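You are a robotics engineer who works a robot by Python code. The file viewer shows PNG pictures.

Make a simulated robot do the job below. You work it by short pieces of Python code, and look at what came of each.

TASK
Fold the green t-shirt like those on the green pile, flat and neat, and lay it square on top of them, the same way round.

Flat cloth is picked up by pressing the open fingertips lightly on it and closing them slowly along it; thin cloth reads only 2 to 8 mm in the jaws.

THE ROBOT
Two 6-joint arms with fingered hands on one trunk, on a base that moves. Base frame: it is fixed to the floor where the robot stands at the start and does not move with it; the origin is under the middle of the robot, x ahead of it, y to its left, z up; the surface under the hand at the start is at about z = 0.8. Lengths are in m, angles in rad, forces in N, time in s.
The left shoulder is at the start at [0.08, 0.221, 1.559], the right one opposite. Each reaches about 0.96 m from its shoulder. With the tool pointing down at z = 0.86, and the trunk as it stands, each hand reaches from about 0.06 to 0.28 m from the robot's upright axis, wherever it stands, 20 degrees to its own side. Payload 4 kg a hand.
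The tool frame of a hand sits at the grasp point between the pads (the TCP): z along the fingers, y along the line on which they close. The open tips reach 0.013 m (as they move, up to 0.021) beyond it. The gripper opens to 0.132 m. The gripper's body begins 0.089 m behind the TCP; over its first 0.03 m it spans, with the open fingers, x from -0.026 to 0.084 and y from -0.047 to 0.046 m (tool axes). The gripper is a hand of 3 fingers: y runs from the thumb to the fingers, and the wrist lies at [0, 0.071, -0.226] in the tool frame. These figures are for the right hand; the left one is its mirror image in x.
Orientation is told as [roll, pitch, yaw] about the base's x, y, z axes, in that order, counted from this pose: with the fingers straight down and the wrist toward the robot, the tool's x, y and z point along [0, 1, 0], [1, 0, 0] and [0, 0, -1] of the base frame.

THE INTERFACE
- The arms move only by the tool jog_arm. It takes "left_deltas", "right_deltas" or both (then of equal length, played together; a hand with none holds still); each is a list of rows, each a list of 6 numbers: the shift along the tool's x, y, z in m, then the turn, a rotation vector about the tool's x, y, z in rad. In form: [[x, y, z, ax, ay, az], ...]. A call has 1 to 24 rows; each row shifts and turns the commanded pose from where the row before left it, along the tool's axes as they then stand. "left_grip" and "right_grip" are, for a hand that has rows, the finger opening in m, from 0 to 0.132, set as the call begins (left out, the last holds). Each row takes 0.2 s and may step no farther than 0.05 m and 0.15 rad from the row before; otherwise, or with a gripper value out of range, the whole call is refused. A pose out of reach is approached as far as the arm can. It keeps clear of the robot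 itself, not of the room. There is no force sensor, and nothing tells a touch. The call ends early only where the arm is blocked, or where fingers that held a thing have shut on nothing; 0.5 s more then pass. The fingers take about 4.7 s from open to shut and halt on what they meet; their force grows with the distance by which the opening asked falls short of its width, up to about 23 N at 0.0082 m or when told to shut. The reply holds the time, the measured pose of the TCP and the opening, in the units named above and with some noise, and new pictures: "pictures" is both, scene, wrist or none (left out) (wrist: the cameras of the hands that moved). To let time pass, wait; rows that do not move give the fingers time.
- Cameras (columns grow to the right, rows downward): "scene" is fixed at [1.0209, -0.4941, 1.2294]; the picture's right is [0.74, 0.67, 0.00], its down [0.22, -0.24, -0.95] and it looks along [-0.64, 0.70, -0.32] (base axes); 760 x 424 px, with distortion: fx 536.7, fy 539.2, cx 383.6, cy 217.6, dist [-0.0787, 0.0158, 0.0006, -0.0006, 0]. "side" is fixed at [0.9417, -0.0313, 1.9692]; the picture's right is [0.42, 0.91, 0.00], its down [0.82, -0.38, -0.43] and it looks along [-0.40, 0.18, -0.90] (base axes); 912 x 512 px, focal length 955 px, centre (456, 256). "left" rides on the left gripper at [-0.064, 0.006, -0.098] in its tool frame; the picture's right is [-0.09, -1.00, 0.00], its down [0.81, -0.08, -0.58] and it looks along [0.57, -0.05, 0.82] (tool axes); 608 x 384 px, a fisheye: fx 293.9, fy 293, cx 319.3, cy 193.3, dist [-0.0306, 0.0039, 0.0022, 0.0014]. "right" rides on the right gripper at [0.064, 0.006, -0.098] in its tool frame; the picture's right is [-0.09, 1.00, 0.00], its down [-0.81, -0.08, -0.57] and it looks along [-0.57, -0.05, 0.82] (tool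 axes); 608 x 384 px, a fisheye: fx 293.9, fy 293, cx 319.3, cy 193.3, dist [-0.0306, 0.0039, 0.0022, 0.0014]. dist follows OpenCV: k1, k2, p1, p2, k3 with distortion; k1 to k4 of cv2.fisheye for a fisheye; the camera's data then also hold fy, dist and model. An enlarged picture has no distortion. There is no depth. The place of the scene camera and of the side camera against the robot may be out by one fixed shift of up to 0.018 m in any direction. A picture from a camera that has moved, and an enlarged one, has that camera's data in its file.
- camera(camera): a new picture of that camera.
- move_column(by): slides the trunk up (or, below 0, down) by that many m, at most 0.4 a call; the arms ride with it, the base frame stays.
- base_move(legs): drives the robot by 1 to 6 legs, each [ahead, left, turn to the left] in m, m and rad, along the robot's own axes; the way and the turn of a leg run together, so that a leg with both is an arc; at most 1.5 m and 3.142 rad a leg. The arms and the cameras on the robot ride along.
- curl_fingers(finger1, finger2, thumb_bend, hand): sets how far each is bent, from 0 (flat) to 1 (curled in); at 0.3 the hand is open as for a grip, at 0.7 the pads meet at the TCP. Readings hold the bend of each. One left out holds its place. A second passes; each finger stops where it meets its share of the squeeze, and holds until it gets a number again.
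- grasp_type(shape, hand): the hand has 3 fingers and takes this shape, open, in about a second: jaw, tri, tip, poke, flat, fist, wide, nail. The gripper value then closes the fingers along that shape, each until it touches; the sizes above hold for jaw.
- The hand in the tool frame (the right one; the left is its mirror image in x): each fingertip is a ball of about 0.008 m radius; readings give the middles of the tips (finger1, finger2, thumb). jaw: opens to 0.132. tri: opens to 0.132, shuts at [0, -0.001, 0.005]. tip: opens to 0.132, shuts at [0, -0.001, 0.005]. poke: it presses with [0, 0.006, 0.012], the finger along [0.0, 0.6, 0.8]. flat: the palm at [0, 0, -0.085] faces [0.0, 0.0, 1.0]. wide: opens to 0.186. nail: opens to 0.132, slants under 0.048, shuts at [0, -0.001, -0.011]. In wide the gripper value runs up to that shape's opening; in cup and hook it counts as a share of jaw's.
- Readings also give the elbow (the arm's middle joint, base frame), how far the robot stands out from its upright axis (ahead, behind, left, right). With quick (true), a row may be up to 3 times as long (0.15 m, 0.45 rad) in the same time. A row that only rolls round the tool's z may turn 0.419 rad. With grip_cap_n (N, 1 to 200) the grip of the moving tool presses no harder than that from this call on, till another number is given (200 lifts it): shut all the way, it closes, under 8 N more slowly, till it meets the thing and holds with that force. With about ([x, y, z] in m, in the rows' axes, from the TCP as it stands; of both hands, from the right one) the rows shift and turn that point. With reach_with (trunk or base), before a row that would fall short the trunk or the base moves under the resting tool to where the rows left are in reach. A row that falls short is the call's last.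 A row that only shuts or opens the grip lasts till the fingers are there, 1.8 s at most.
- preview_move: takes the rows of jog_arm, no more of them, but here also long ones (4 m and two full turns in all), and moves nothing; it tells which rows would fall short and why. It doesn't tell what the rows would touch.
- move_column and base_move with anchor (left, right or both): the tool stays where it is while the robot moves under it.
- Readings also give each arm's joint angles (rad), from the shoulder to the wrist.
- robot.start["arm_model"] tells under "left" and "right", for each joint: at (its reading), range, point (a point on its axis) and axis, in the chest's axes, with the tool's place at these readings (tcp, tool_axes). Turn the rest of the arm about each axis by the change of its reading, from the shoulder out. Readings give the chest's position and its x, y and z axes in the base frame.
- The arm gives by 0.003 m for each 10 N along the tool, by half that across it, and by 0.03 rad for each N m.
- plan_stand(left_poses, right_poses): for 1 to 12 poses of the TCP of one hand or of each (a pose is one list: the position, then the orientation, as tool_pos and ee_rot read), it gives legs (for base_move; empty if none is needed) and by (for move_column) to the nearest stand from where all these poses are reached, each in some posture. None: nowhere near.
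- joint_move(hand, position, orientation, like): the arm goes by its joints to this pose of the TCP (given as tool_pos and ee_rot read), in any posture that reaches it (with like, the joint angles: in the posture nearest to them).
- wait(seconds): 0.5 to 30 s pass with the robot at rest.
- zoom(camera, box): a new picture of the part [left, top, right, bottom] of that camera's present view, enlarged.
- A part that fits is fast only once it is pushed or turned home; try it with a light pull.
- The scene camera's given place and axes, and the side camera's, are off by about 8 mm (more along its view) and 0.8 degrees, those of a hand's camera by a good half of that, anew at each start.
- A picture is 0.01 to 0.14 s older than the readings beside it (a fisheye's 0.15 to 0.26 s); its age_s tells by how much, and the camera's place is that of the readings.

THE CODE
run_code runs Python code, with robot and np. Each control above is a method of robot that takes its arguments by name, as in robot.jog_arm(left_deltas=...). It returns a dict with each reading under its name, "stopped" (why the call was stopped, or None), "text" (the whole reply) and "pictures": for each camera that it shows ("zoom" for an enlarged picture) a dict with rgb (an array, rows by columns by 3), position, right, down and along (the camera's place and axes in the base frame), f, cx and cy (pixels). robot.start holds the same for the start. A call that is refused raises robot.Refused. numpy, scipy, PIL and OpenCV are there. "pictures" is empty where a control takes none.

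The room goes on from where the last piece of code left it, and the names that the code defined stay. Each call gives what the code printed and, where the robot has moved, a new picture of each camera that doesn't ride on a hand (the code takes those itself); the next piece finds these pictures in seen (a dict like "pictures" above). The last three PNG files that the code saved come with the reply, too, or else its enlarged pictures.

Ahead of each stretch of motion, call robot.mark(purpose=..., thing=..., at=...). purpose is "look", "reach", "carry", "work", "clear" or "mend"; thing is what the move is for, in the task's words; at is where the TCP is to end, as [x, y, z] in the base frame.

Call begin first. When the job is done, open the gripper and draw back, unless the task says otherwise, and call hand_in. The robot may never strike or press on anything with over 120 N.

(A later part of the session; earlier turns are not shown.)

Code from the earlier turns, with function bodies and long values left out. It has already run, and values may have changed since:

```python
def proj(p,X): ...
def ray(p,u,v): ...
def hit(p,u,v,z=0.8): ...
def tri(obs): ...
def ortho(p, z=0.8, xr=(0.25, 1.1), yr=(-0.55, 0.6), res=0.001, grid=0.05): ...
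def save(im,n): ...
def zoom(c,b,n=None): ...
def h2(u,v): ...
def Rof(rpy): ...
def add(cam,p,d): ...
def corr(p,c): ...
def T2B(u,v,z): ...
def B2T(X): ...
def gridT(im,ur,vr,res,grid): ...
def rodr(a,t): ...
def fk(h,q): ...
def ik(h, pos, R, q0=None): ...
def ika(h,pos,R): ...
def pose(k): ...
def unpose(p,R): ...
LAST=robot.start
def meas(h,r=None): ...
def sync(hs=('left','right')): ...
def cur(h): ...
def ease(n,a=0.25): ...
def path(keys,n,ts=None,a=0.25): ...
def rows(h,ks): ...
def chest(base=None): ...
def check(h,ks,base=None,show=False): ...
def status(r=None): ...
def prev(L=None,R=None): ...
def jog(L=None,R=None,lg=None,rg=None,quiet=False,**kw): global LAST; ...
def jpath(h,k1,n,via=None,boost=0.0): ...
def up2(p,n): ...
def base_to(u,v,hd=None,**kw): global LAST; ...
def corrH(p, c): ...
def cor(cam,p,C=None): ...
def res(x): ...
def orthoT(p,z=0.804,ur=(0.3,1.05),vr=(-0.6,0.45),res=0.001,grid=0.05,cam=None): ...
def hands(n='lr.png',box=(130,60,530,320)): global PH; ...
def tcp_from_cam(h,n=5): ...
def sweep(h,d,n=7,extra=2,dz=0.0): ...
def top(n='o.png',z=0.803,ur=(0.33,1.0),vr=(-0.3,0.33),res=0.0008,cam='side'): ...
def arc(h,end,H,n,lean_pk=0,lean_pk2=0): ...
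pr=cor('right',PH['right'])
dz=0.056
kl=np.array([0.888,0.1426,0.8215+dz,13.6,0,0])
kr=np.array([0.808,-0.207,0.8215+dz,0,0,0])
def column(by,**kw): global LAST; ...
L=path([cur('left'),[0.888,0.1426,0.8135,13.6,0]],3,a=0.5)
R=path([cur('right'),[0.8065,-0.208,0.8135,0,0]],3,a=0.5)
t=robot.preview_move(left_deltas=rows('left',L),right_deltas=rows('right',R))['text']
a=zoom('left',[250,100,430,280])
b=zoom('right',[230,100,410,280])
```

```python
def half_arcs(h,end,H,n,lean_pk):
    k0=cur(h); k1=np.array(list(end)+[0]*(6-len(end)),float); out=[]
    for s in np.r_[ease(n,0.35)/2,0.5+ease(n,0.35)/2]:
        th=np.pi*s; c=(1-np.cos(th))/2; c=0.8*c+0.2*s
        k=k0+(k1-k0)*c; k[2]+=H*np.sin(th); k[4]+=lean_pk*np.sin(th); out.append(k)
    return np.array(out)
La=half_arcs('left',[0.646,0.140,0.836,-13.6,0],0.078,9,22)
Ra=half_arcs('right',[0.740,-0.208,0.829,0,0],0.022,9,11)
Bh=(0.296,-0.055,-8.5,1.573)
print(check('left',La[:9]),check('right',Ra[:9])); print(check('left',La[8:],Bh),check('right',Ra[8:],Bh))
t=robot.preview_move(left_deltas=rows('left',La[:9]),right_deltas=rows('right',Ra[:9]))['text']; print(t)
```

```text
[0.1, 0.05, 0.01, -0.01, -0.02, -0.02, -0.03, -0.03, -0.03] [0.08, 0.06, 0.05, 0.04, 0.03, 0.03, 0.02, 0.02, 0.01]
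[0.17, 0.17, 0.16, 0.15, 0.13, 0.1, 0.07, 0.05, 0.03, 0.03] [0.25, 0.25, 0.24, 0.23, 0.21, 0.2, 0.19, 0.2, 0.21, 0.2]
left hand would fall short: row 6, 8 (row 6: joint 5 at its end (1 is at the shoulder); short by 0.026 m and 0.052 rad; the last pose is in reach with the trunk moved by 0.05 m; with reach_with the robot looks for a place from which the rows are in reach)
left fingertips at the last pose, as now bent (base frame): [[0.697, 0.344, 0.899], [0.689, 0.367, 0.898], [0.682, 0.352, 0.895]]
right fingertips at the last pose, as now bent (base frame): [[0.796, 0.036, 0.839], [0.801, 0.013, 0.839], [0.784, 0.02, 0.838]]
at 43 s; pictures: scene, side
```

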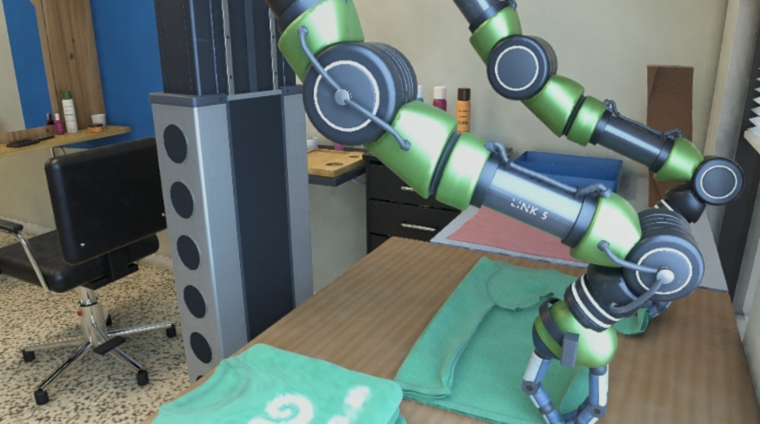

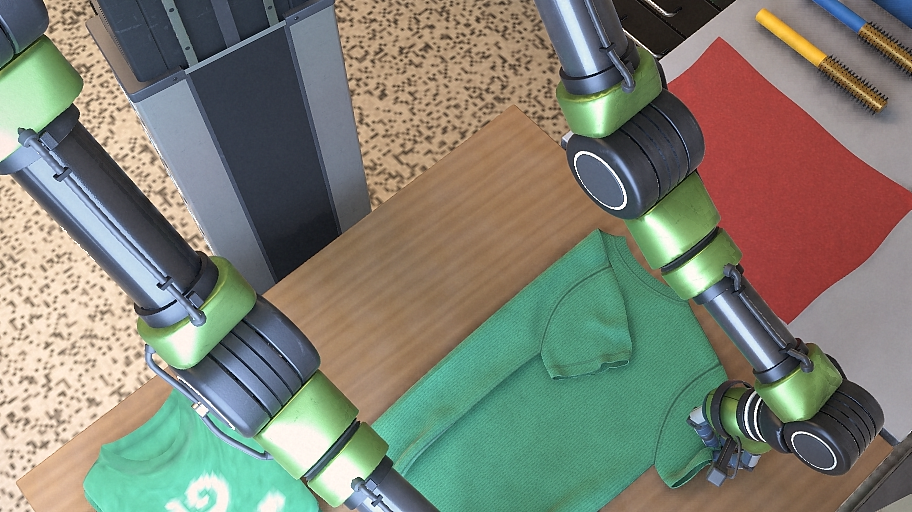

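```python
La=half_arcs('left',[0.646,0.140,0.836,-13.6,0],0.075,9,27)
Ra=half_arcs('right',[0.740,-0.208,0.829,0,0],0.022,9,12)
print(check('left',La[:9]),check('right',Ra[:9]))
t=robot.preview_move(left_deltas=rows('left',La[:9]),right_deltas=rows('right',Ra[:9]))['text']; print(t)
if t.startswith('every'):
    robot.mark(purpose='work',thing='fold the far side of the green t-shirt in',at=pose(La[-1])[0].tolist())
    r=jog(La[:9],Ra[:9])
    if not r['stopped']:
        r=column(0.072,anchor='both')
        t=robot.preview_move(left_deltas=rows('left',La[9:]),right_deltas=rows('right',Ra[9:]))['text']; print(t)
        if t.startswith('every'): r=jog(La[9:],Ra[9:])
    hands(box=(60,0,560,330)); save(np.hstack([top(None),top(None,cam='scene')]),'o.png')
```

```text
[0.1, 0.05, 0.03, 0.04, 0.05, 0.06, 0.07, 0.08, 0.08] [0.08, 0.06, 0.05, 0.05, 0.04, 0.04, 0.03, 0.03, 0.03]
every row is in reach
left fingertips at the last pose, as now bent (base frame): [[0.697, 0.344, 0.896], [0.69, 0.367, 0.896], [0.682, 0.352, 0.891]]
right fingertips at the last pose, as now bent (base frame): [[0.796, 0.036, 0.839], [0.801, 0.013, 0.84], [0.785, 0.02, 0.838]]
t 46.1 stopped None base [ 0.296 -0.055] -8.5 cz 1.5027
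  left [0.7589 0.1401 0.8995] [-0.2 27.2 -0.2] err mm [ 0.6  1.  -0.5] w 0.0 tips [[0.0061, 0.0054], [0.0047, 0.0067], [-0.0071, 0.005]] q [0.113, -0.194, 0.0, 1.892, 0.009, -1.92, 0.033]
  right [ 0.7644 -0.2077  0.844 ] [ 0.1 11.6 -0.1] err mm [0.1 0.3 0.5] w 0.0 tips [[0.0063, 0.0058], [0.0051, 0.0049], [-0.0072, 0.004]] q [-0.323, 0.202, 0.0, 1.295, 0.087, -1.983, 0.188]
t 48.2 stopped None base [ 0.296 -0.055] -8.5 cz 1.5746
  left [0.7592 0.1404 0.8987] [-0.2 27.2 -0.2] err mm [0. 0. 0.] w 0.0 tips [[0.0061, 0.0054], [0.0047, 0.0067], [-0.0071, 0.005]] q [0.113, -0.176, 0.0, 1.663, 0.009, -1.709, 0.031]
  right [ 0.7652 -0.2079  0.8434] [-0.  11.9  0.1] err mm [0. 0. 0.] w 0.0 tips [[0.0063, 0.0058], [0.0051, 0.0049], [-0.0072, 0.004]] q [-0.321, 0.274, 0.0, 0.976, 0.082, -1.73, 0.162]
every row is in reach
left fingertips at the last pose, as now bent (base frame): [[0.584, 0.309, 0.831], [0.582, 0.333, 0.831], [0.57, 0.32, 0.832]]
right fingertips at the last pose, as now bent (base frame): [[0.771, 0.028, 0.823], [0.776, 0.005, 0.824], [0.761, 0.013, 0.825]]
t 51.3 stopped None base [ 0.296 -0.055] -8.5 cz 1.5746
  left [0.6459 0.14   0.8371] [-13.7  -0.1  -0.2] err mm [-0.1 -0.   1.1] w 0.0 tips [[0.0061, 0.0054], [0.0047, 0.0067], [-0.0071, 0.005]] q [0.059, -0.129, 0.0, 1.41, -0.101, -1.97, -0.155]
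  right [ 0.74   -0.2075  0.8288] [-0.2 -0.1  0. ] err mm [-0.   0.5 -0.2] w 0.0 tips [[0.0063, 0.0058], [0.0051, 0.0049], [-0.0072, 0.004]] q [-0.312, 0.422, 0.0, 0.665, 0.11, -1.777, 0.152]
at 51 s; pictures: scene, side, lr.png, o.png
```

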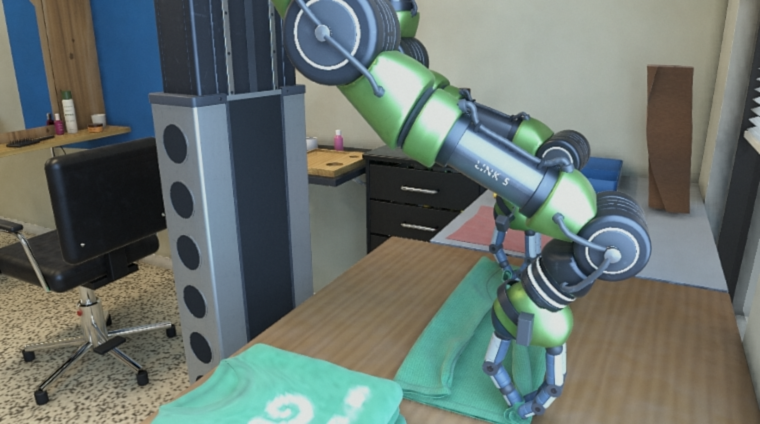

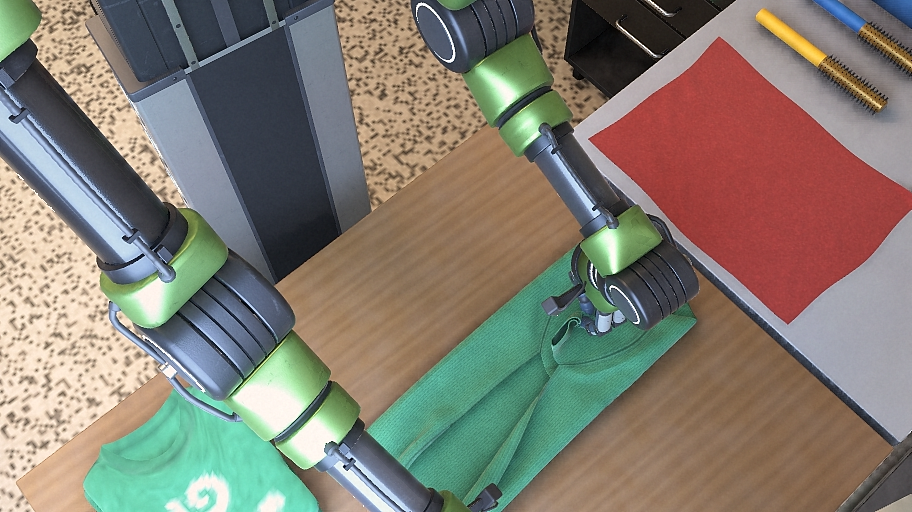

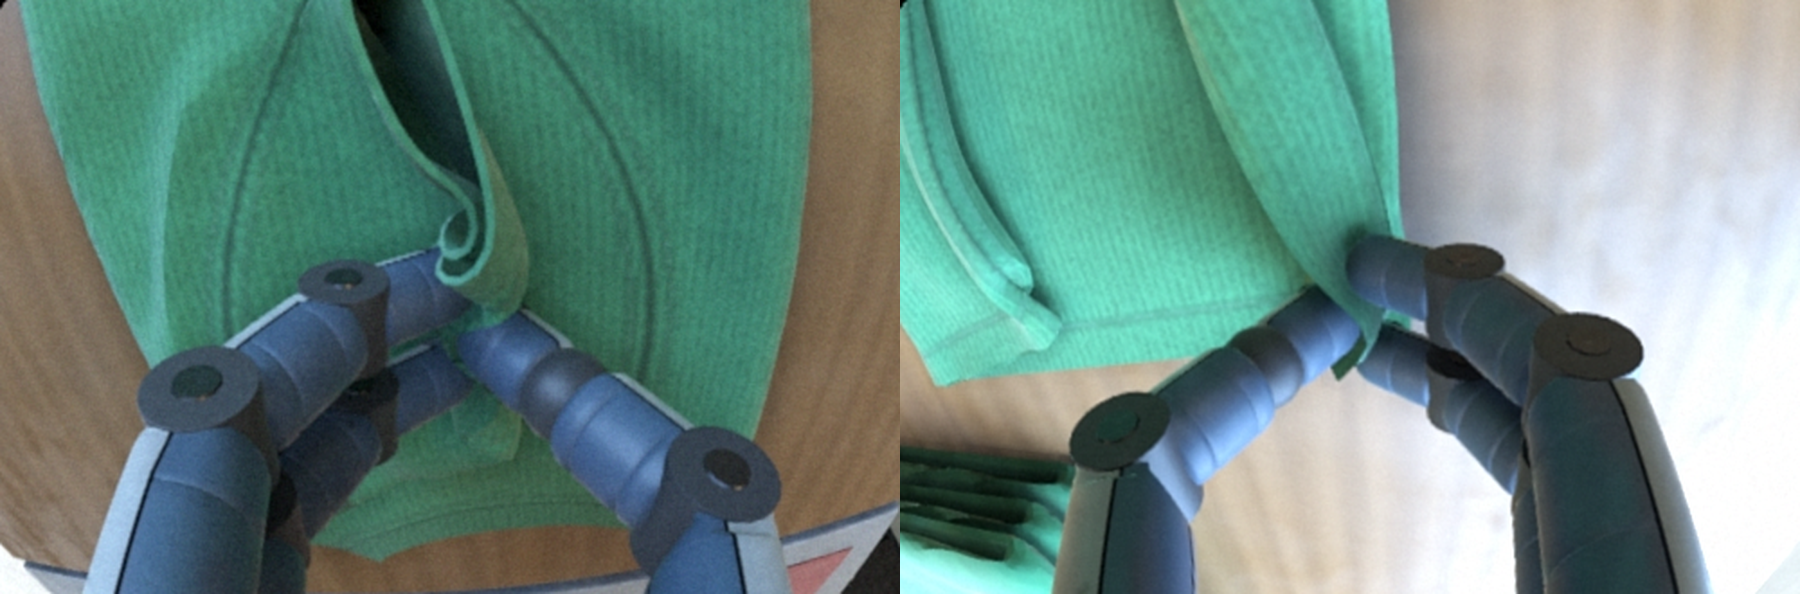

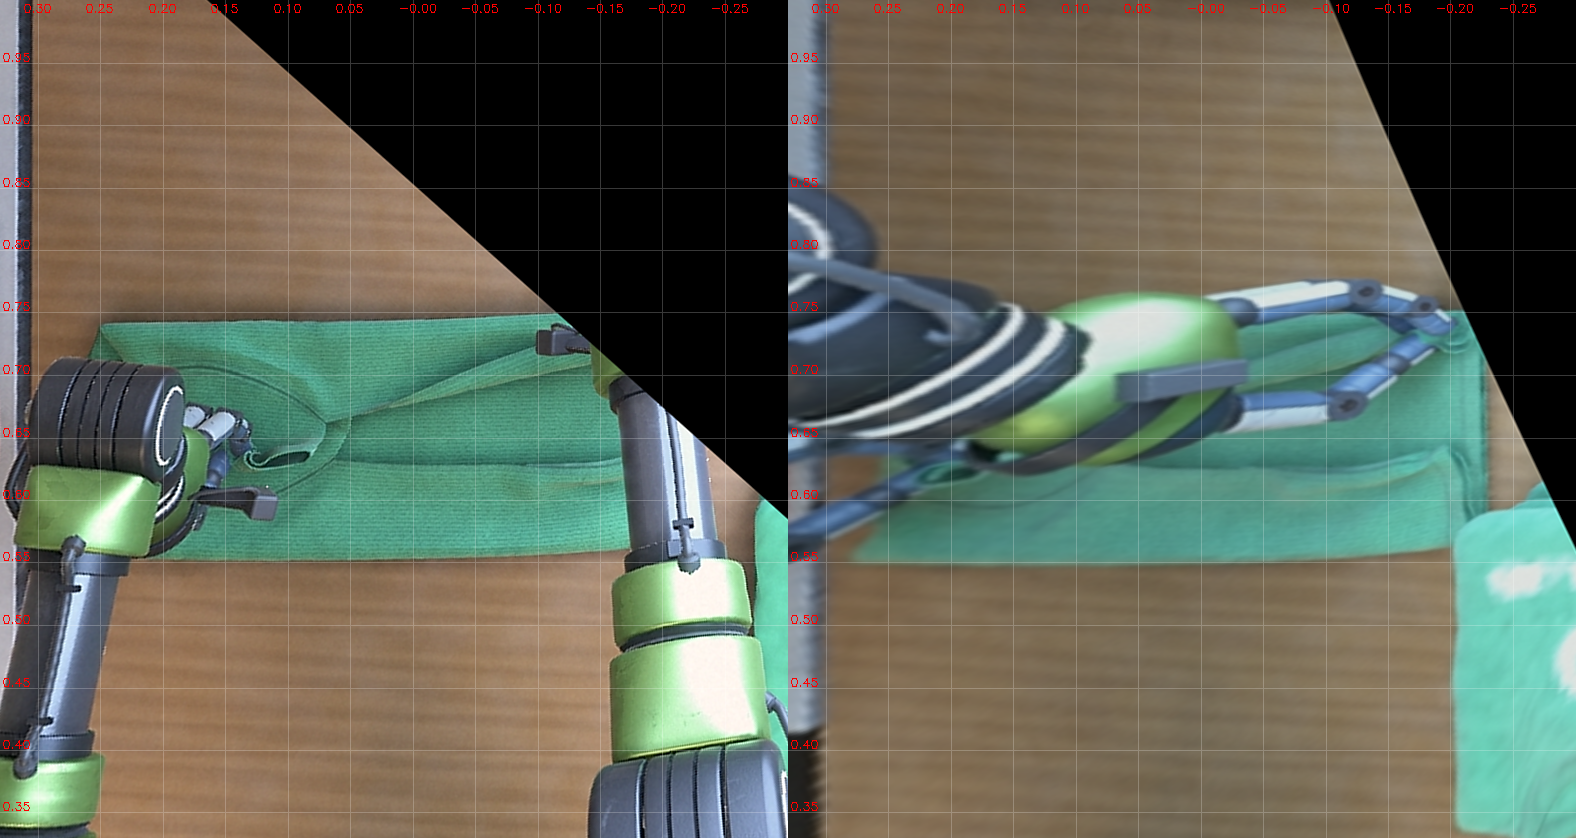

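```python
L=path([cur('left'),[0.620,0.144,0.835,-10,1.5]],8,a=0.3)
R=path([cur('right'),[0.714,-0.207,0.829,0,0]],8,a=0.3)
print(check('left',L),check('right',R))
t=robot.preview_move(left_deltas=rows('left',L),right_deltas=rows('right',R))['text']; print(t)
if t.startswith('every'):
    robot.mark(purpose='work',thing='let go of the far side of the green t-shirt and unroll its edge',at=pose(L[-1])[0].tolist())
    r=jog(L,R,lg=0.04,rg=0.04); hands(box=(60,0,560,330)); save(np.hstack([top(None),top(None,cam='scene')]),'o.png')
    zoom('scene',[440,350,560,424],'a')
```

```text
[0.04, 0.04, 0.04, 0.05, 0.05, 0.06, 0.06, 0.06] [0.19, 0.21, 0.2, 0.19, 0.18, 0.17, 0.17, 0.16]
every row is in reach
left fingertips at the last pose, as now bent (base frame): [[0.559, 0.306, 0.83], [0.555, 0.33, 0.83], [0.544, 0.316, 0.831]]
right fingertips at the last pose, as now bent (base frame): [[0.746, 0.022, 0.823], [0.751, -0.001, 0.824], [0.736, 0.007, 0.825]]
t 53.4 stopped None base [ 0.296 -0.055] -8.5 cz 1.5746
  left [0.6195 0.1438 0.8361] [-10.2   1.2   0.1] err mm [-0.5 -0.2  1.1] w 0.041 tips [[0.0272, 0.0046], [0.0285, 0.0051], [-0.0289, 0.0038]] q [0.073, -0.209, 0.0, 1.484, -0.073, -1.946, -0.103]
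  right [ 0.7148 -0.2064  0.8294] [-0.2 -0.1  0. ] err mm [0.8 0.6 0.4] w 0.0401 tips [[0.0283, 0.0055], [0.0279, 0.0048], [-0.0288, 0.0039]] q [-0.325, 0.314, 0.0, 0.838, 0.119, -1.84, 0.169]
at 53 s; pictures: scene, side, lr.png, o.png, z_a.png
```

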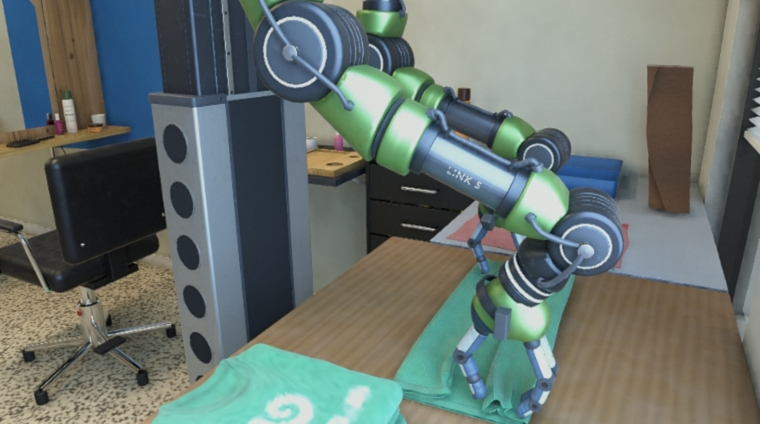

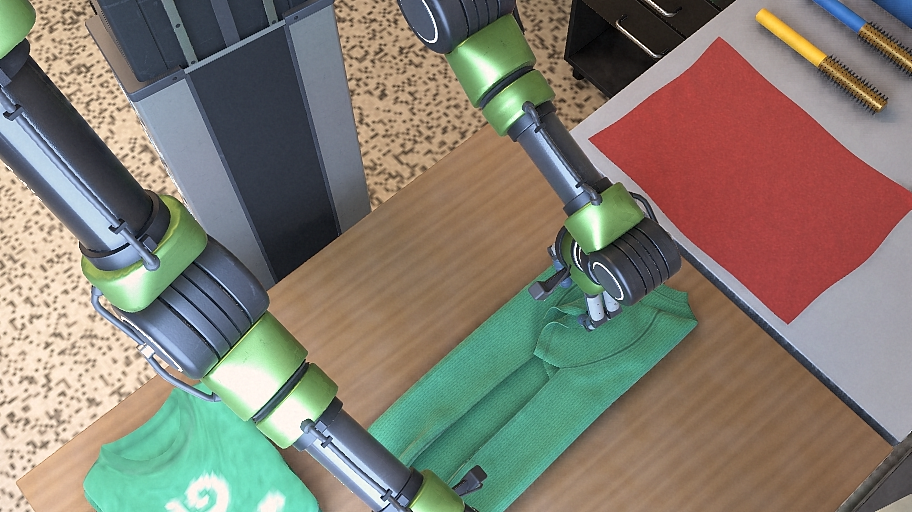

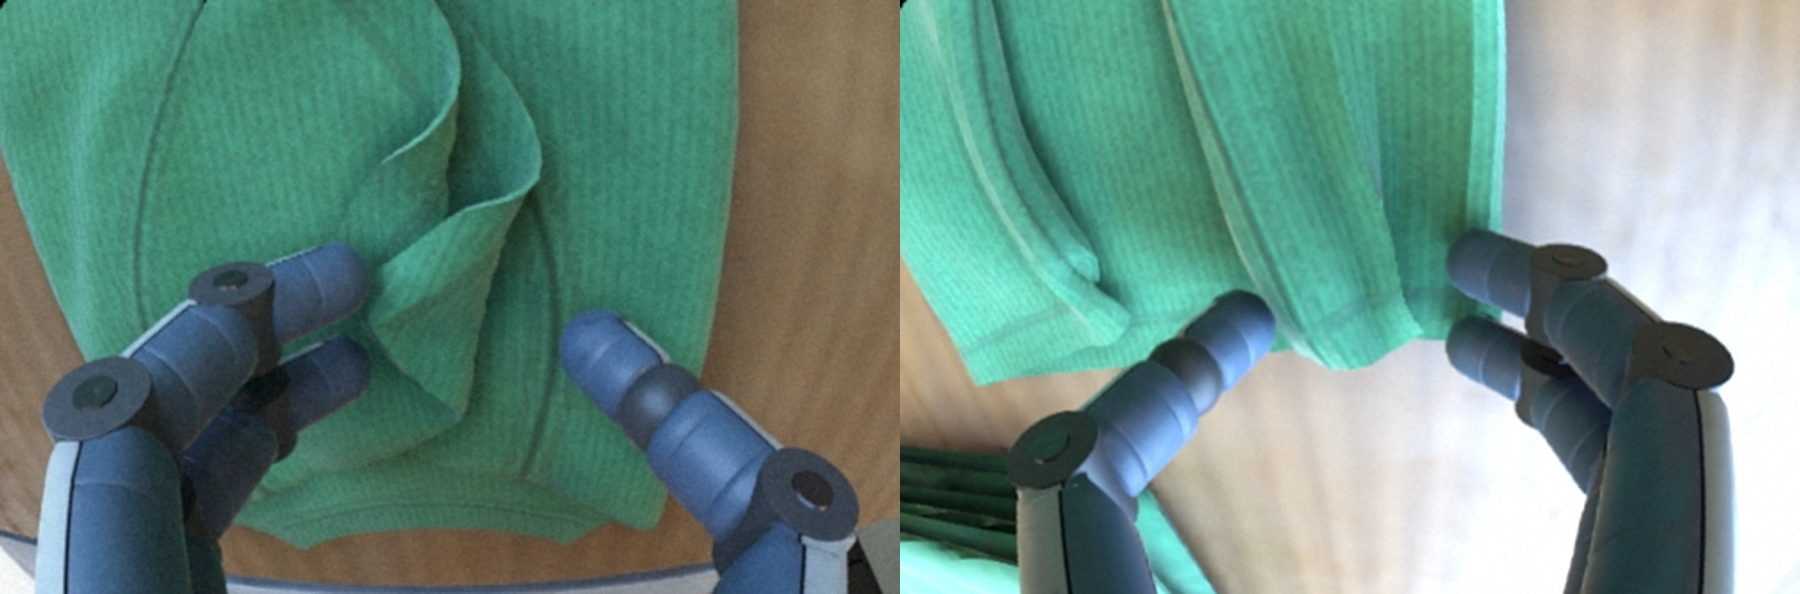

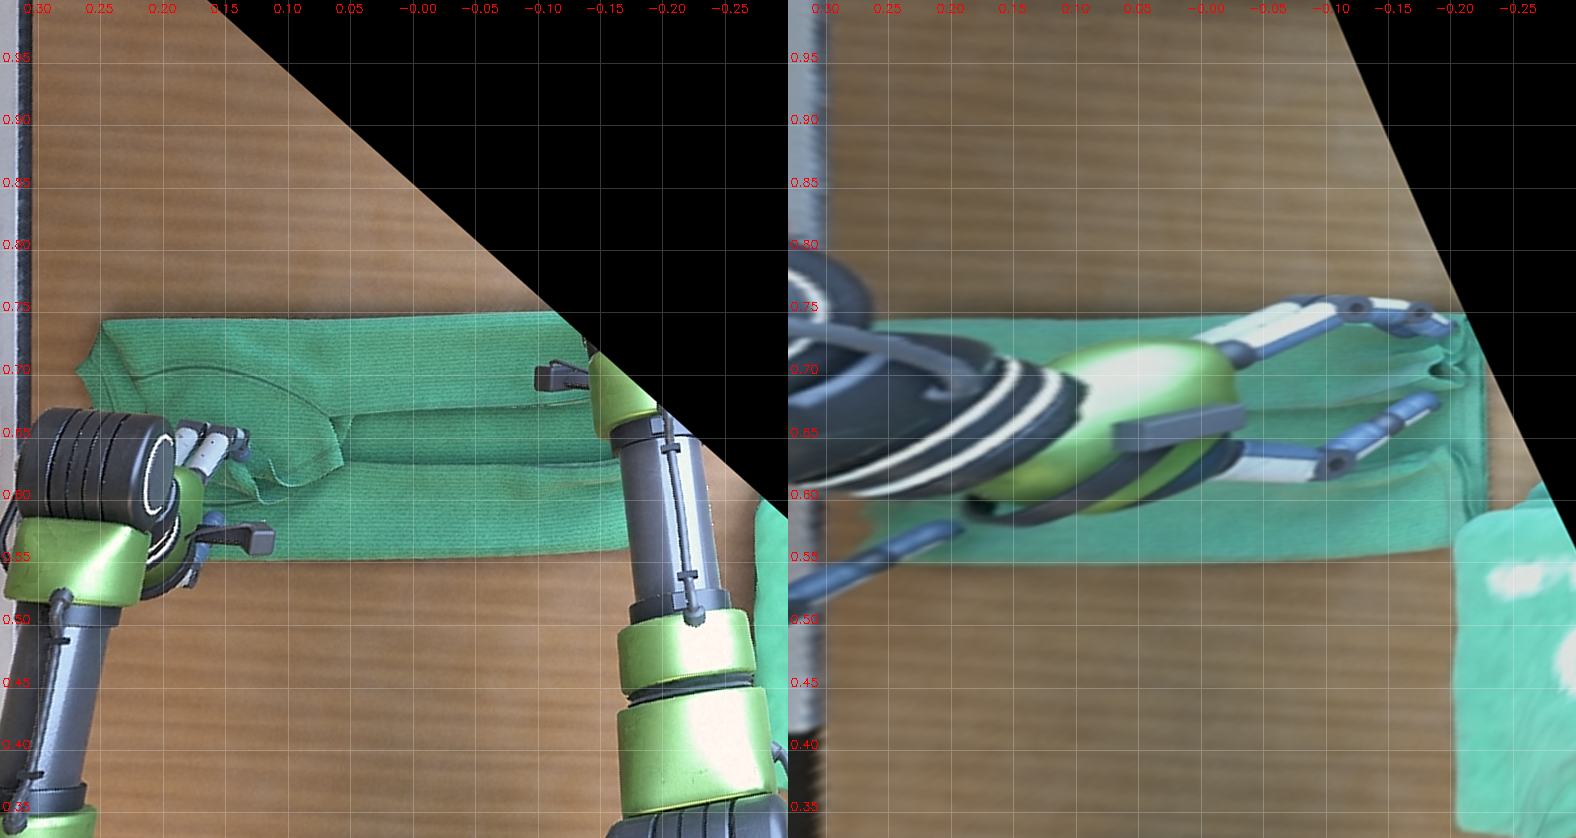

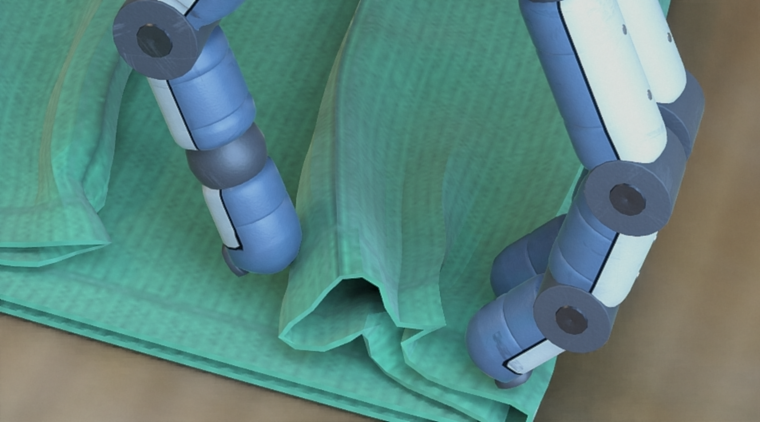

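```python
L=path([cur('left'),[0.59,0.149,0.833,-8,1],[0.555,0.157,0.835,0,1],[0.535,0.168,0.86,12,6]],11,ts=[0,0.33,0.68,1],a=0.25)
R=path([cur('right'),[0.69,-0.207,0.8285,0,-3],[0.66,-0.206,0.832,-3,-4],[0.648,-0.20,0.86,-14,3]],11,ts=[0,0.33,0.68,1],a=0.25)
print(check('left',L),check('right',R))
t=robot.preview_move(left_deltas=rows('left',L),right_deltas=rows('right',R))['text']; print(t)
if t.startswith('every'):
    robot.mark(purpose='work',thing='wipe the far flap of the green t-shirt flat',at=pose(L[-1])[0].tolist())
    r=jog(L,R); hands(box=(60,0,560,330)); save(np.hstack([top(None),top(None,cam='scene')]),'o.png')
    zoom('scene',[390,330,560,424],'a')
```

```text
[0.06, 0.07, 0.07, 0.07, 0.08, 0.08, 0.09, 0.09, 0.11, 0.12, 0.13] [0.16, 0.15, 0.13, 0.11, 0.09, 0.07, 0.06, 0.05, 0.05, 0.06, 0.07]
every row is in reach
left fingertips at the last pose, as now bent (base frame): [[0.494, 0.319, 0.859], [0.482, 0.34, 0.858], [0.438, 0.302, 0.854]]
right fingertips at the last pose, as now bent (base frame): [[0.705, 0.01, 0.857], [0.707, -0.014, 0.856], [0.649, -0.005, 0.855]]
t 56.2 stopped None base [ 0.296 -0.055] -8.5 cz 1.5746
  left [0.535  0.1681 0.8611] [12.   5.6 -0. ] err mm [0.  0.1 1.1] w 0.041 tips [[0.0272, 0.0046], [0.0285, 0.0051], [-0.0289, 0.0038]] q [0.326, -0.487, 0.0, 1.773, 0.037, -1.885, 0.024]
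  right [ 0.6481 -0.1993  0.8602] [-14.3   2.9   0.1] err mm [0.1 0.7 0.2] w 0.0402 tips [[0.0283, 0.0055], [0.0279, 0.0048], [-0.0288, 0.0039]] q [-0.335, 0.01, 0.0, 1.344, 0.286, -1.937, 0.452]
at 56 s; pictures: scene, side, lr.png, o.png, z_a.png
```

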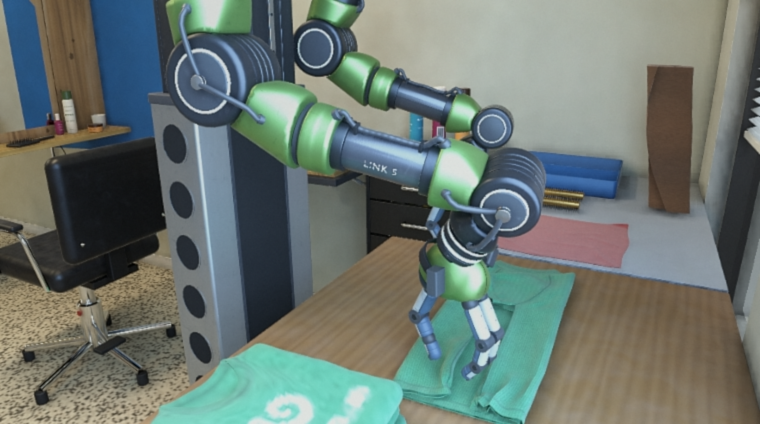

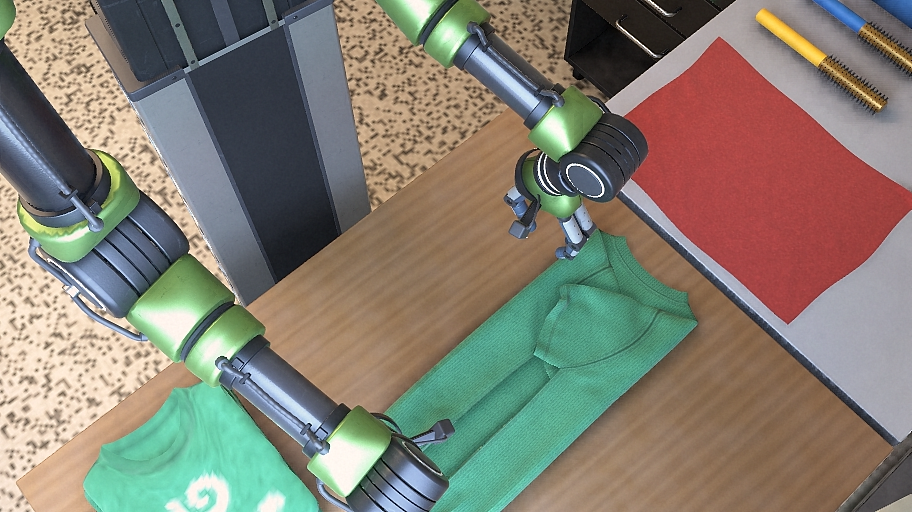

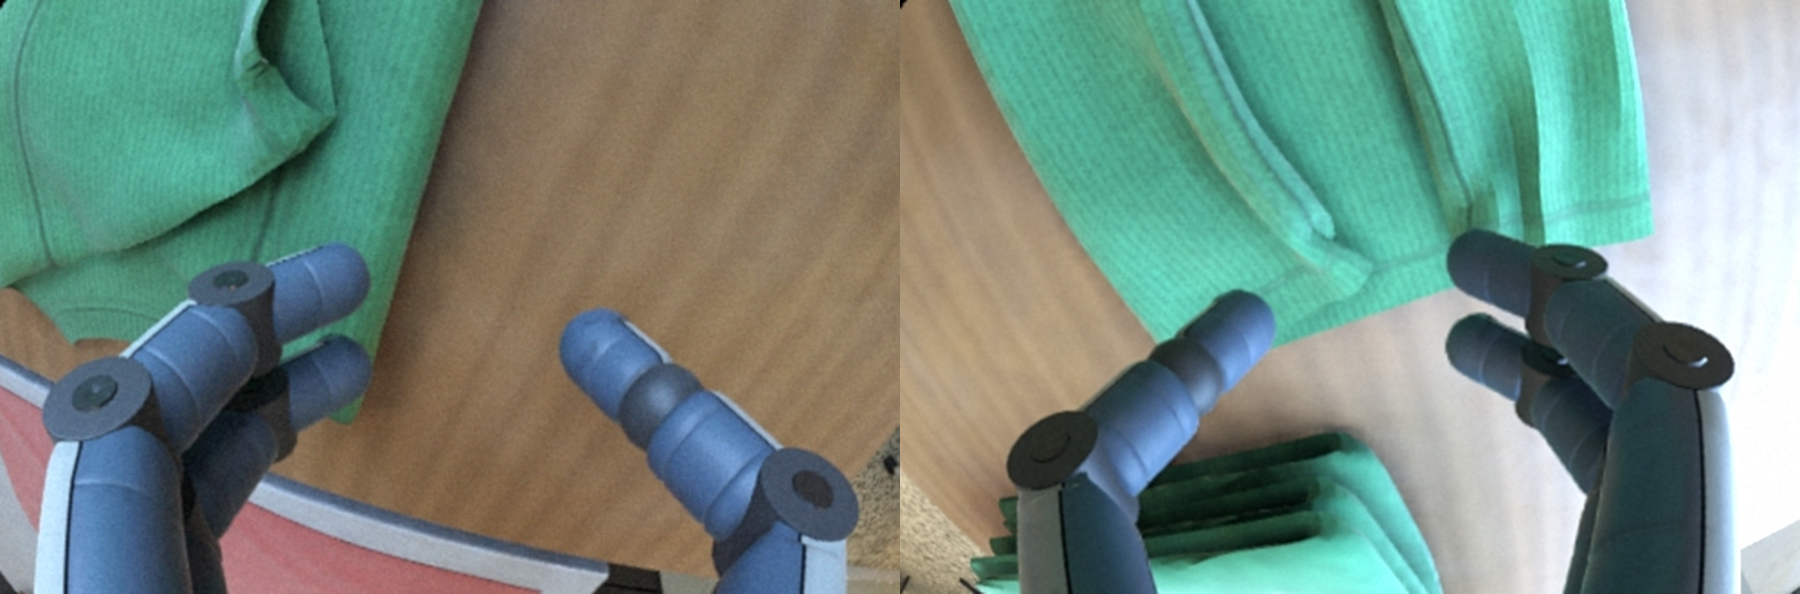

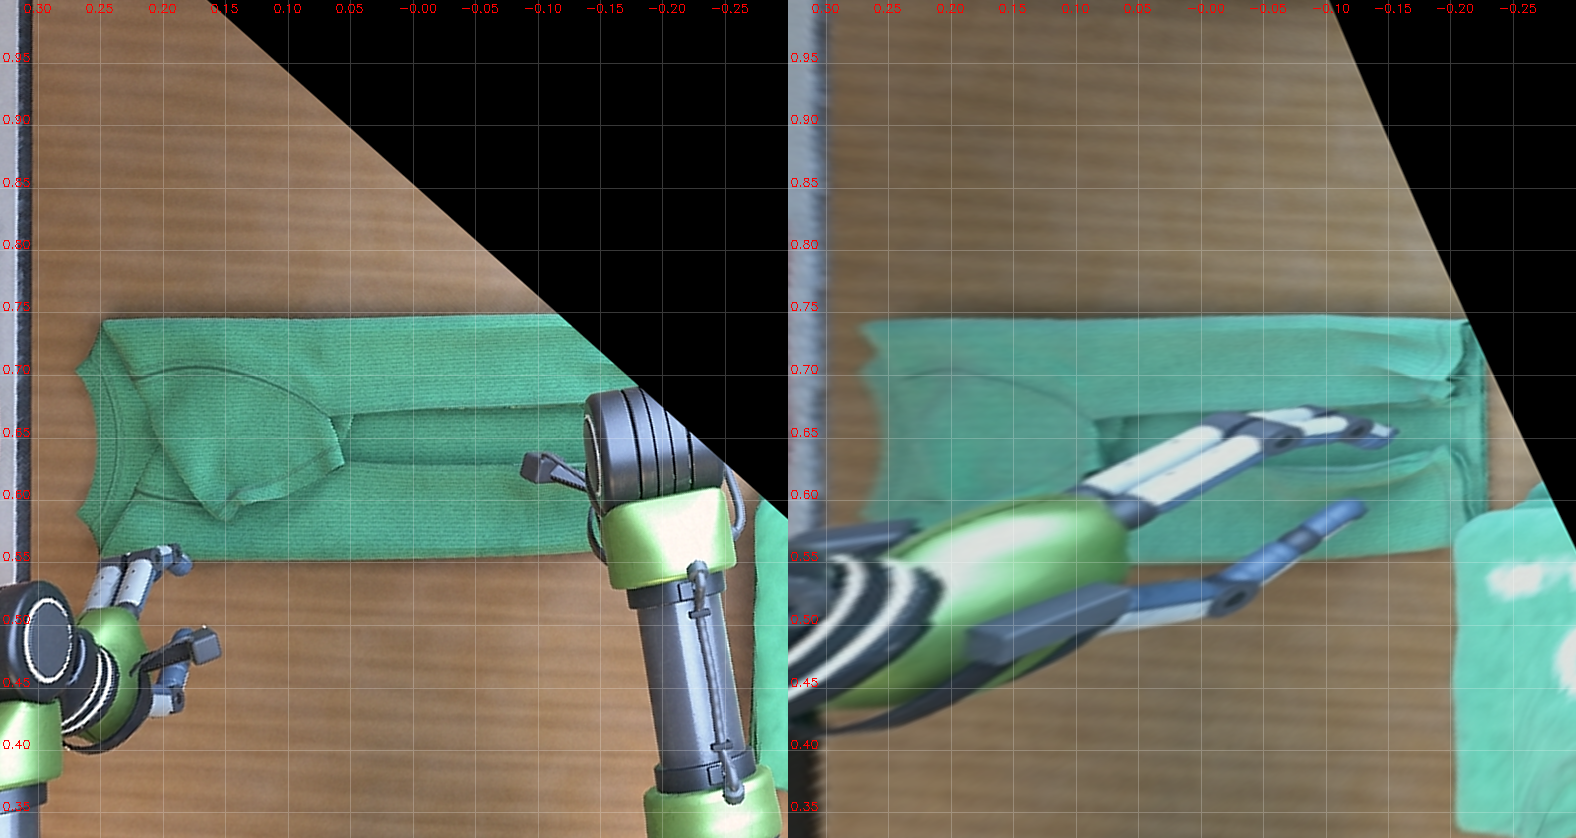

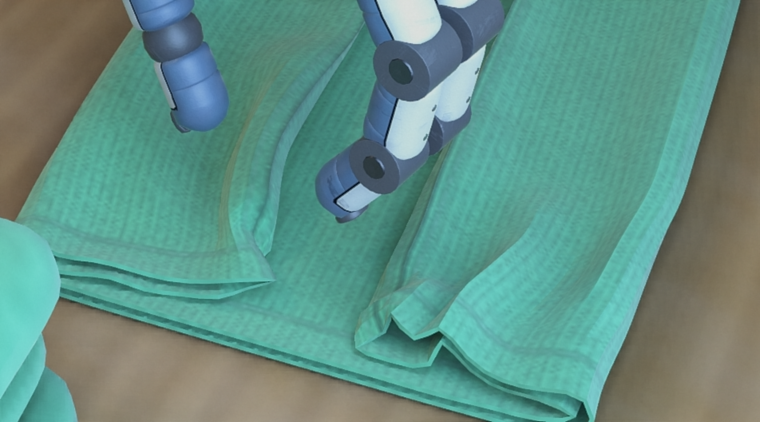

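```python
p=zoom('side',[540,210,720,350]); save(orthoT(p,cam='side',z=0.808,ur=(0.52,0.78),vr=(0.1,0.3),res=0.0003,grid=0.02),'o.png')
B3=(0.28,-0.02,15,1.575)
def tri_path(k0,k1,H,n,pw=1.35,a=0.2):
    k0=np.array(list(k0)+[0]*(6-len(k0)),float); k1=np.array(list(k1)+[0]*(6-len(k1)),float); out=[]
    for s in ease(n,a):
        x=2*s-1; f=(1-(x*x+0.02)**(pw/2)/1.02**(pw/2))/(1-(0.02/1.02)**(pw/2))
        k=k0+(k1-k0)*s; k[2]+=H*f; out.append(k)
    return np.array(out)
for B in (B3,(0.28,-0.03,18,1.575),(0.28,0.0,10,1.575)):
    print(B)
    print(check('left',np.r_[[[0.572,0.215,0.818,90,0,0]],tri_path([0.572,0.193,0.82,90],[0.572,-0.155,0.845,90],0.15,10)],B))
    print(check('right',np.r_[[[0.726,0.21,0.818,-90,0,0]],tri_path([0.726,0.193,0.82,-90],[0.726,-0.155,0.845,-90],0.15,10)],B))
for B in ((0.08,-0.115,-30,1.585),(0.1,-0.12,-20,1.585),(0.15,-0.1,-25,1.585),(0.05,-0.15,-10,1.585)):
    print(B); check('left',[[0.64,-0.296,1.07,0,40],[0.55,-0.296,0.97,0,25],[0.468,-0.296,0.885,0,10]],B,True); check('right',[[0.64,-0.45,1.07,-180,25],[0.55,-0.45,0.97,-180,18],[0.468,-0.45,0.885,-180,10]],B,True)
```

```text
(0.28, -0.02, 15, 1.575)
[0.55, 0.58, 0.56, 0.56, 0.57, 0.6, 0.69, 0.82, 0.87, 0.8, 0.77]
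[0.14, 0.46, 0.93, 0.86, 0.72, 0.62, 0.59, 0.58, 0.59, 0.6, 0.61]
(0.28, -0.03, 18, 1.575)
[0.53, 0.56, 0.54, 0.53, 0.54, 0.57, 0.66, 0.79, 0.86, 0.79, 0.76]
[0.17, 0.49, 0.91, 0.87, 0.73, 0.63, 0.6, 0.59, 0.6, 0.61, 0.62]
(0.28, 0.0, 10, 1.575)
[0.58, 0.62, 0.62, 0.62, 0.62, 0.61, 0.7, 0.82, 0.81, 0.82, 0.77]
[0.1, 0.42, 0.92, 0.84, 0.7, 0.59, 0.56, 0.56, 0.56, 0.58, 0.59]
(0.08, -0.115, -30, 1.585)
[ 0.64  -0.296  1.07   0.    40.   ] [-0.33  0.17  0.    1.71  0.   -1.88  0.85] 0.13
[ 0.55  -0.296  0.97   0.    25.   ] [-0.39  0.1   0.    1.55  0.21 -1.81  0.94] 0.19
[ 0.468 -0.296  0.885  0.    10.   ] [-0.42  0.1   0.    1.3   0.42 -1.71  0.94] 0.29
[   0.64   -0.45    1.07 -180.     25.  ] [-0.29  0.19  0.    1.55  0.35 -0.65  2.76] 0.24
[   0.55   -0.45    0.97 -180.     18.  ] [-0.25  0.02  0.    1.52  0.41 -0.59  2.65] 0.36
[   0.468   -0.45     0.885 -180.      10.   ] [-0.21 -0.08  0.    1.43  0.46 -0.55  2.54] 0.47
(0.1, -0.12, -20, 1.585)
[ 0.64  -0.296  1.07   0.    40.   ] [-0.52  0.24  0.    1.62  0.   -1.86  0.87] 0.15
[ 0.55  -0.296  0.97   0.    25.   ] [-0.58  0.17  0.    1.47  0.21 -1.79  0.96] 0.22
[ 0.468 -0.296  0.885  0.    10.   ] [-0.61  0.18  0.    1.2   0.43 -1.69  0.95] 0.32
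[   0.64   -0.45    1.07 -180.     25.  ] [-0.1   0.03  0.    1.75  0.35 -0.69  2.76] 0.24
[   0.55   -0.45    0.97 -180.     18.  ] [-0.05 -0.14  0.    1.7   0.44 -0.61  2.61] 0.39
[   0.468   -0.45     0.885 -180.      10.   ] [ 0.   -0.23  0.    1.58  0.51 -0.56  2.46] 0.54
(0.15, -0.1, -25, 1.585)
[ 0.64  -0.296  1.07   0.    40.   ] [-0.56  0.15  0.    1.74  0.   -1.89  1.  ] 0.12
[ 0.55  -0.296  0.97   0.    25.   ] [-0.62  0.08  0.    1.57  0.23 -1.78  1.1 ] 0.22
[ 0.468 -0.296  0.885  0.    10.   ] [-0.67  0.09  0.    1.31  0.46 -1.65  1.08] 0.36
[   0.64   -0.45    1.07 -180.     25.  ] [-0.12 -0.03  0.    1.82  0.44 -0.73  2.66] 0.34
[   0.55   -0.45    0.97 -180.     18.  ] [-0.05 -0.2   0.    1.75  0.56 -0.65  2.47] 0.53
[   0.468   -0.45     0.885 -180.      10.   ] [ 0.03 -0.28  0.    1.61  0.64 -0.62  2.29] 0.72
(0.05, -0.15, -10, 1.585)
[ 0.64  -0.296  1.07   0.    40.   ] [-0.57  0.38  0.    1.41  0.   -1.8   0.74] 0.21
[ 0.55  -0.296  0.97   0.    25.   ] [-0.61  0.31  0.    1.27  0.19 -1.77  0.8 ] 0.24
[ 0.468 -0.296  0.885  0.    10.   ] [-0.64  0.33  0.    0.99  0.37 -1.69  0.79] 0.32
[   0.64   -0.45    1.07 -180.     25.  ] [-0.    0.04  0.    1.74  0.25 -0.67  2.87] 0.13
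[   0.55   -0.45    0.97 -180.     18.  ] [ 0.04 -0.14  0.    1.69  0.33 -0.58  2.75] 0.25
[   0.468   -0.45     0.885 -180.      10.   ] [ 0.08 -0.23  0.    1.57  0.39 -0.52  2.64] 0.36
at 56 s; pictures: o.png
```

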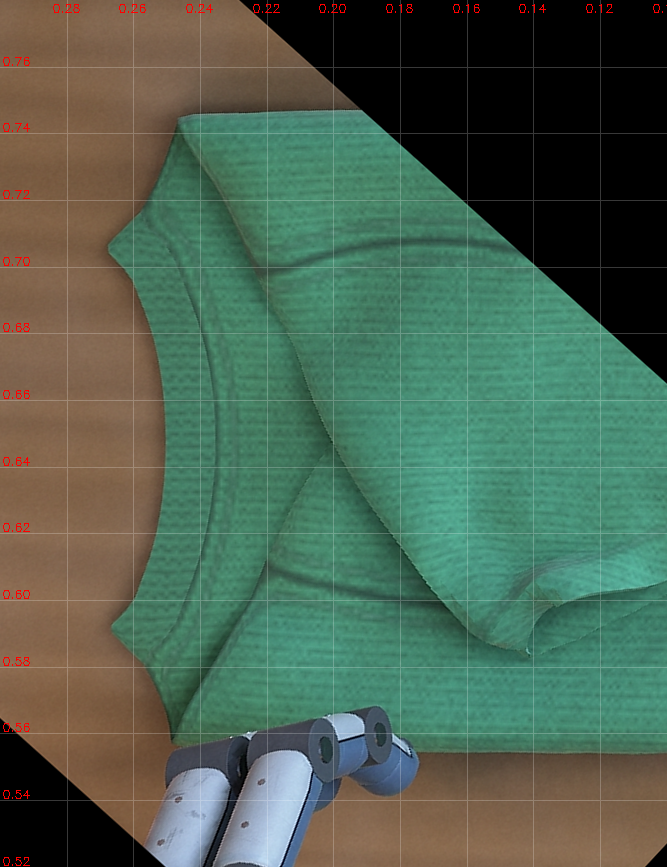

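```python
robot.mark(purpose='reach',thing='both shoulder corners of the green t-shirt',at=T2B(0.727,0.212,0.816).tolist())
r=base_to(0.28,-0.02,14,anchor='left')
kl=[0.573,0.215,0.815,90,0,-3]; kr=[0.727,0.212,0.815,-90,0,-3]
L=path([cur('left'),[0.568,0.213,0.848,86,0,-3],kl],18,ts=[0,0.8,1],a=0.25)
R=path([cur('right'),[0.724,0.205,0.85,-86,0,-3],kr],18,ts=[0,0.8,1],a=0.25)
prev(L,R)
```

```text
leg [-0.014  0.036  0.393]
t 59.9 stopped None base [ 0.279 -0.019] 13.8 cz 1.5746
  left [0.5351 0.1687 0.8607] [11.8  5.7 -0. ] err mm [0. 0. 0.] w 0.041 tips [[0.0272, 0.0046], [0.0285, 0.0051], [-0.0289, 0.0038]] q [-0.358, -0.234, 0.0, 1.595, 0.208, -1.923, 0.332]
  right [ 0.6612 -0.0184  0.8602] [8.1 2.8 1.3] err mm [0. 0. 0.] w 0.0402 tips [[0.0283, 0.0055], [0.0279, 0.0048], [-0.0288, 0.0039]] q [-0.333, 0.009, 0.0, 1.346, 0.288, -1.936, 0.452]
left_deltas 18 max step 0.0107 0.149 [0.08, 0.08, 0.1, 0.12, 0.14, 0.17, 0.2, 0.24, 0.27, 0.3, 0.33, 0.36, 0.39, 0.42, 0.45, 0.49, 0.51, 0.51]
right_deltas 18 max step 0.0276 0.192 [0.08, 0.12, 0.2, 0.31, 0.43, 0.56, 0.64, 0.58, 0.52, 0.46, 0.4, 0.36, 0.32, 0.28, 0.19, 0.1, 0.05, 0.03]
every row is in reach
left fingertips at the last pose, as now bent (base frame): [[0.49, 0.401, 0.809], [0.467, 0.395, 0.809], [0.495, 0.344, 0.813]]
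right fingertips at the last pose, as now bent (base frame): [[0.654, 0.389, 0.812], [0.631, 0.383, 0.812], [0.626, 0.441, 0.81]]
at 60 s; pictures: scene, side
```

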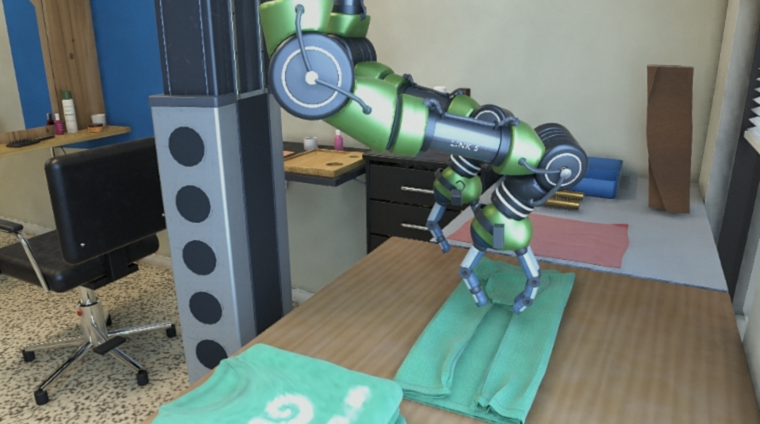

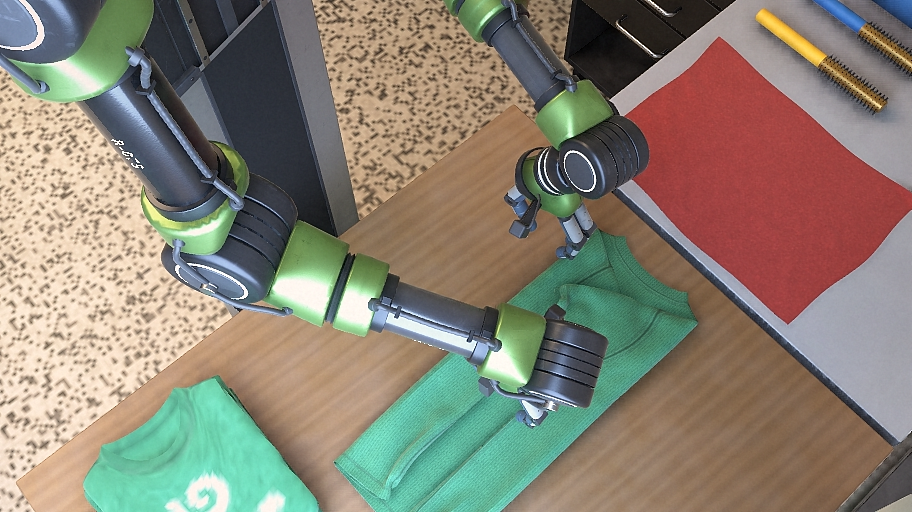

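```python
L=path([cur('left'),[0.570,0.214,0.846,85,0,-3],kl],24,ts=[0,0.82,1],a=0.2)
R=path([cur('right'),[0.724,0.205,0.848,-83,0,-3],kr],24,ts=[0,0.82,1],a=0.2)
def ok(L,R):
    a={}
    if L is not None: a['left_deltas']=rows('left',L)
    if R is not None: a['right_deltas']=rows('right',R)
    g=True
    for k,v in a.items():
        v=np.array(v); s=np.linalg.norm(v[:,:3],axis=1).max(); w=np.linalg.norm(v[:,3:],axis=1).max(); m=check(k[:-7],L if k[0]=='l' else R)
        print(k,len(v),'step',s.round(4),w.round(3),'min margin',min(m)); g=g and s<0.05 and w<0.15
    t=robot.preview_move(**a)['text']; print(t.split('\n')[0] if t.startswith('every') else t)
    return g and t.startswith('every')
if ok(L,R):
    r=jog(L,R,lg=0.046,rg=0.046); hands(); zoom('scene',[460,220,600,310],'a')
```

```text
left_deltas 24 step 0.0088 0.105 min margin 0.08
right_deltas 24 step 0.0204 0.128 min margin 0.03
every row is in reach
t 65.4 stopped None base [ 0.279 -0.019] 13.7 cz 1.5747
  left [0.5731 0.215  0.8171] [89.9  0.1 -3. ] err mm [0.1 0.  2.1] w 0.0463 tips [[0.0305, 0.0048], [0.0315, 0.0049], [-0.0314, 0.004]] q [0.058, -0.168, 0.0, 1.367, 0.712, -1.491, 1.101]
  right [0.7279 0.2131 0.8173] [-90.1  -0.2  -2.7] err mm [0.9 1.1 2.3] w 0.0457 tips [[0.0302, 0.0047], [0.0302, 0.0051], [-0.031, 0.0041]] q [-0.616, 0.545, 0.0, 0.417, 0.794, -0.59, 1.84]
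at 66 s; pictures: scene, side, lr.png, z_a.png
```

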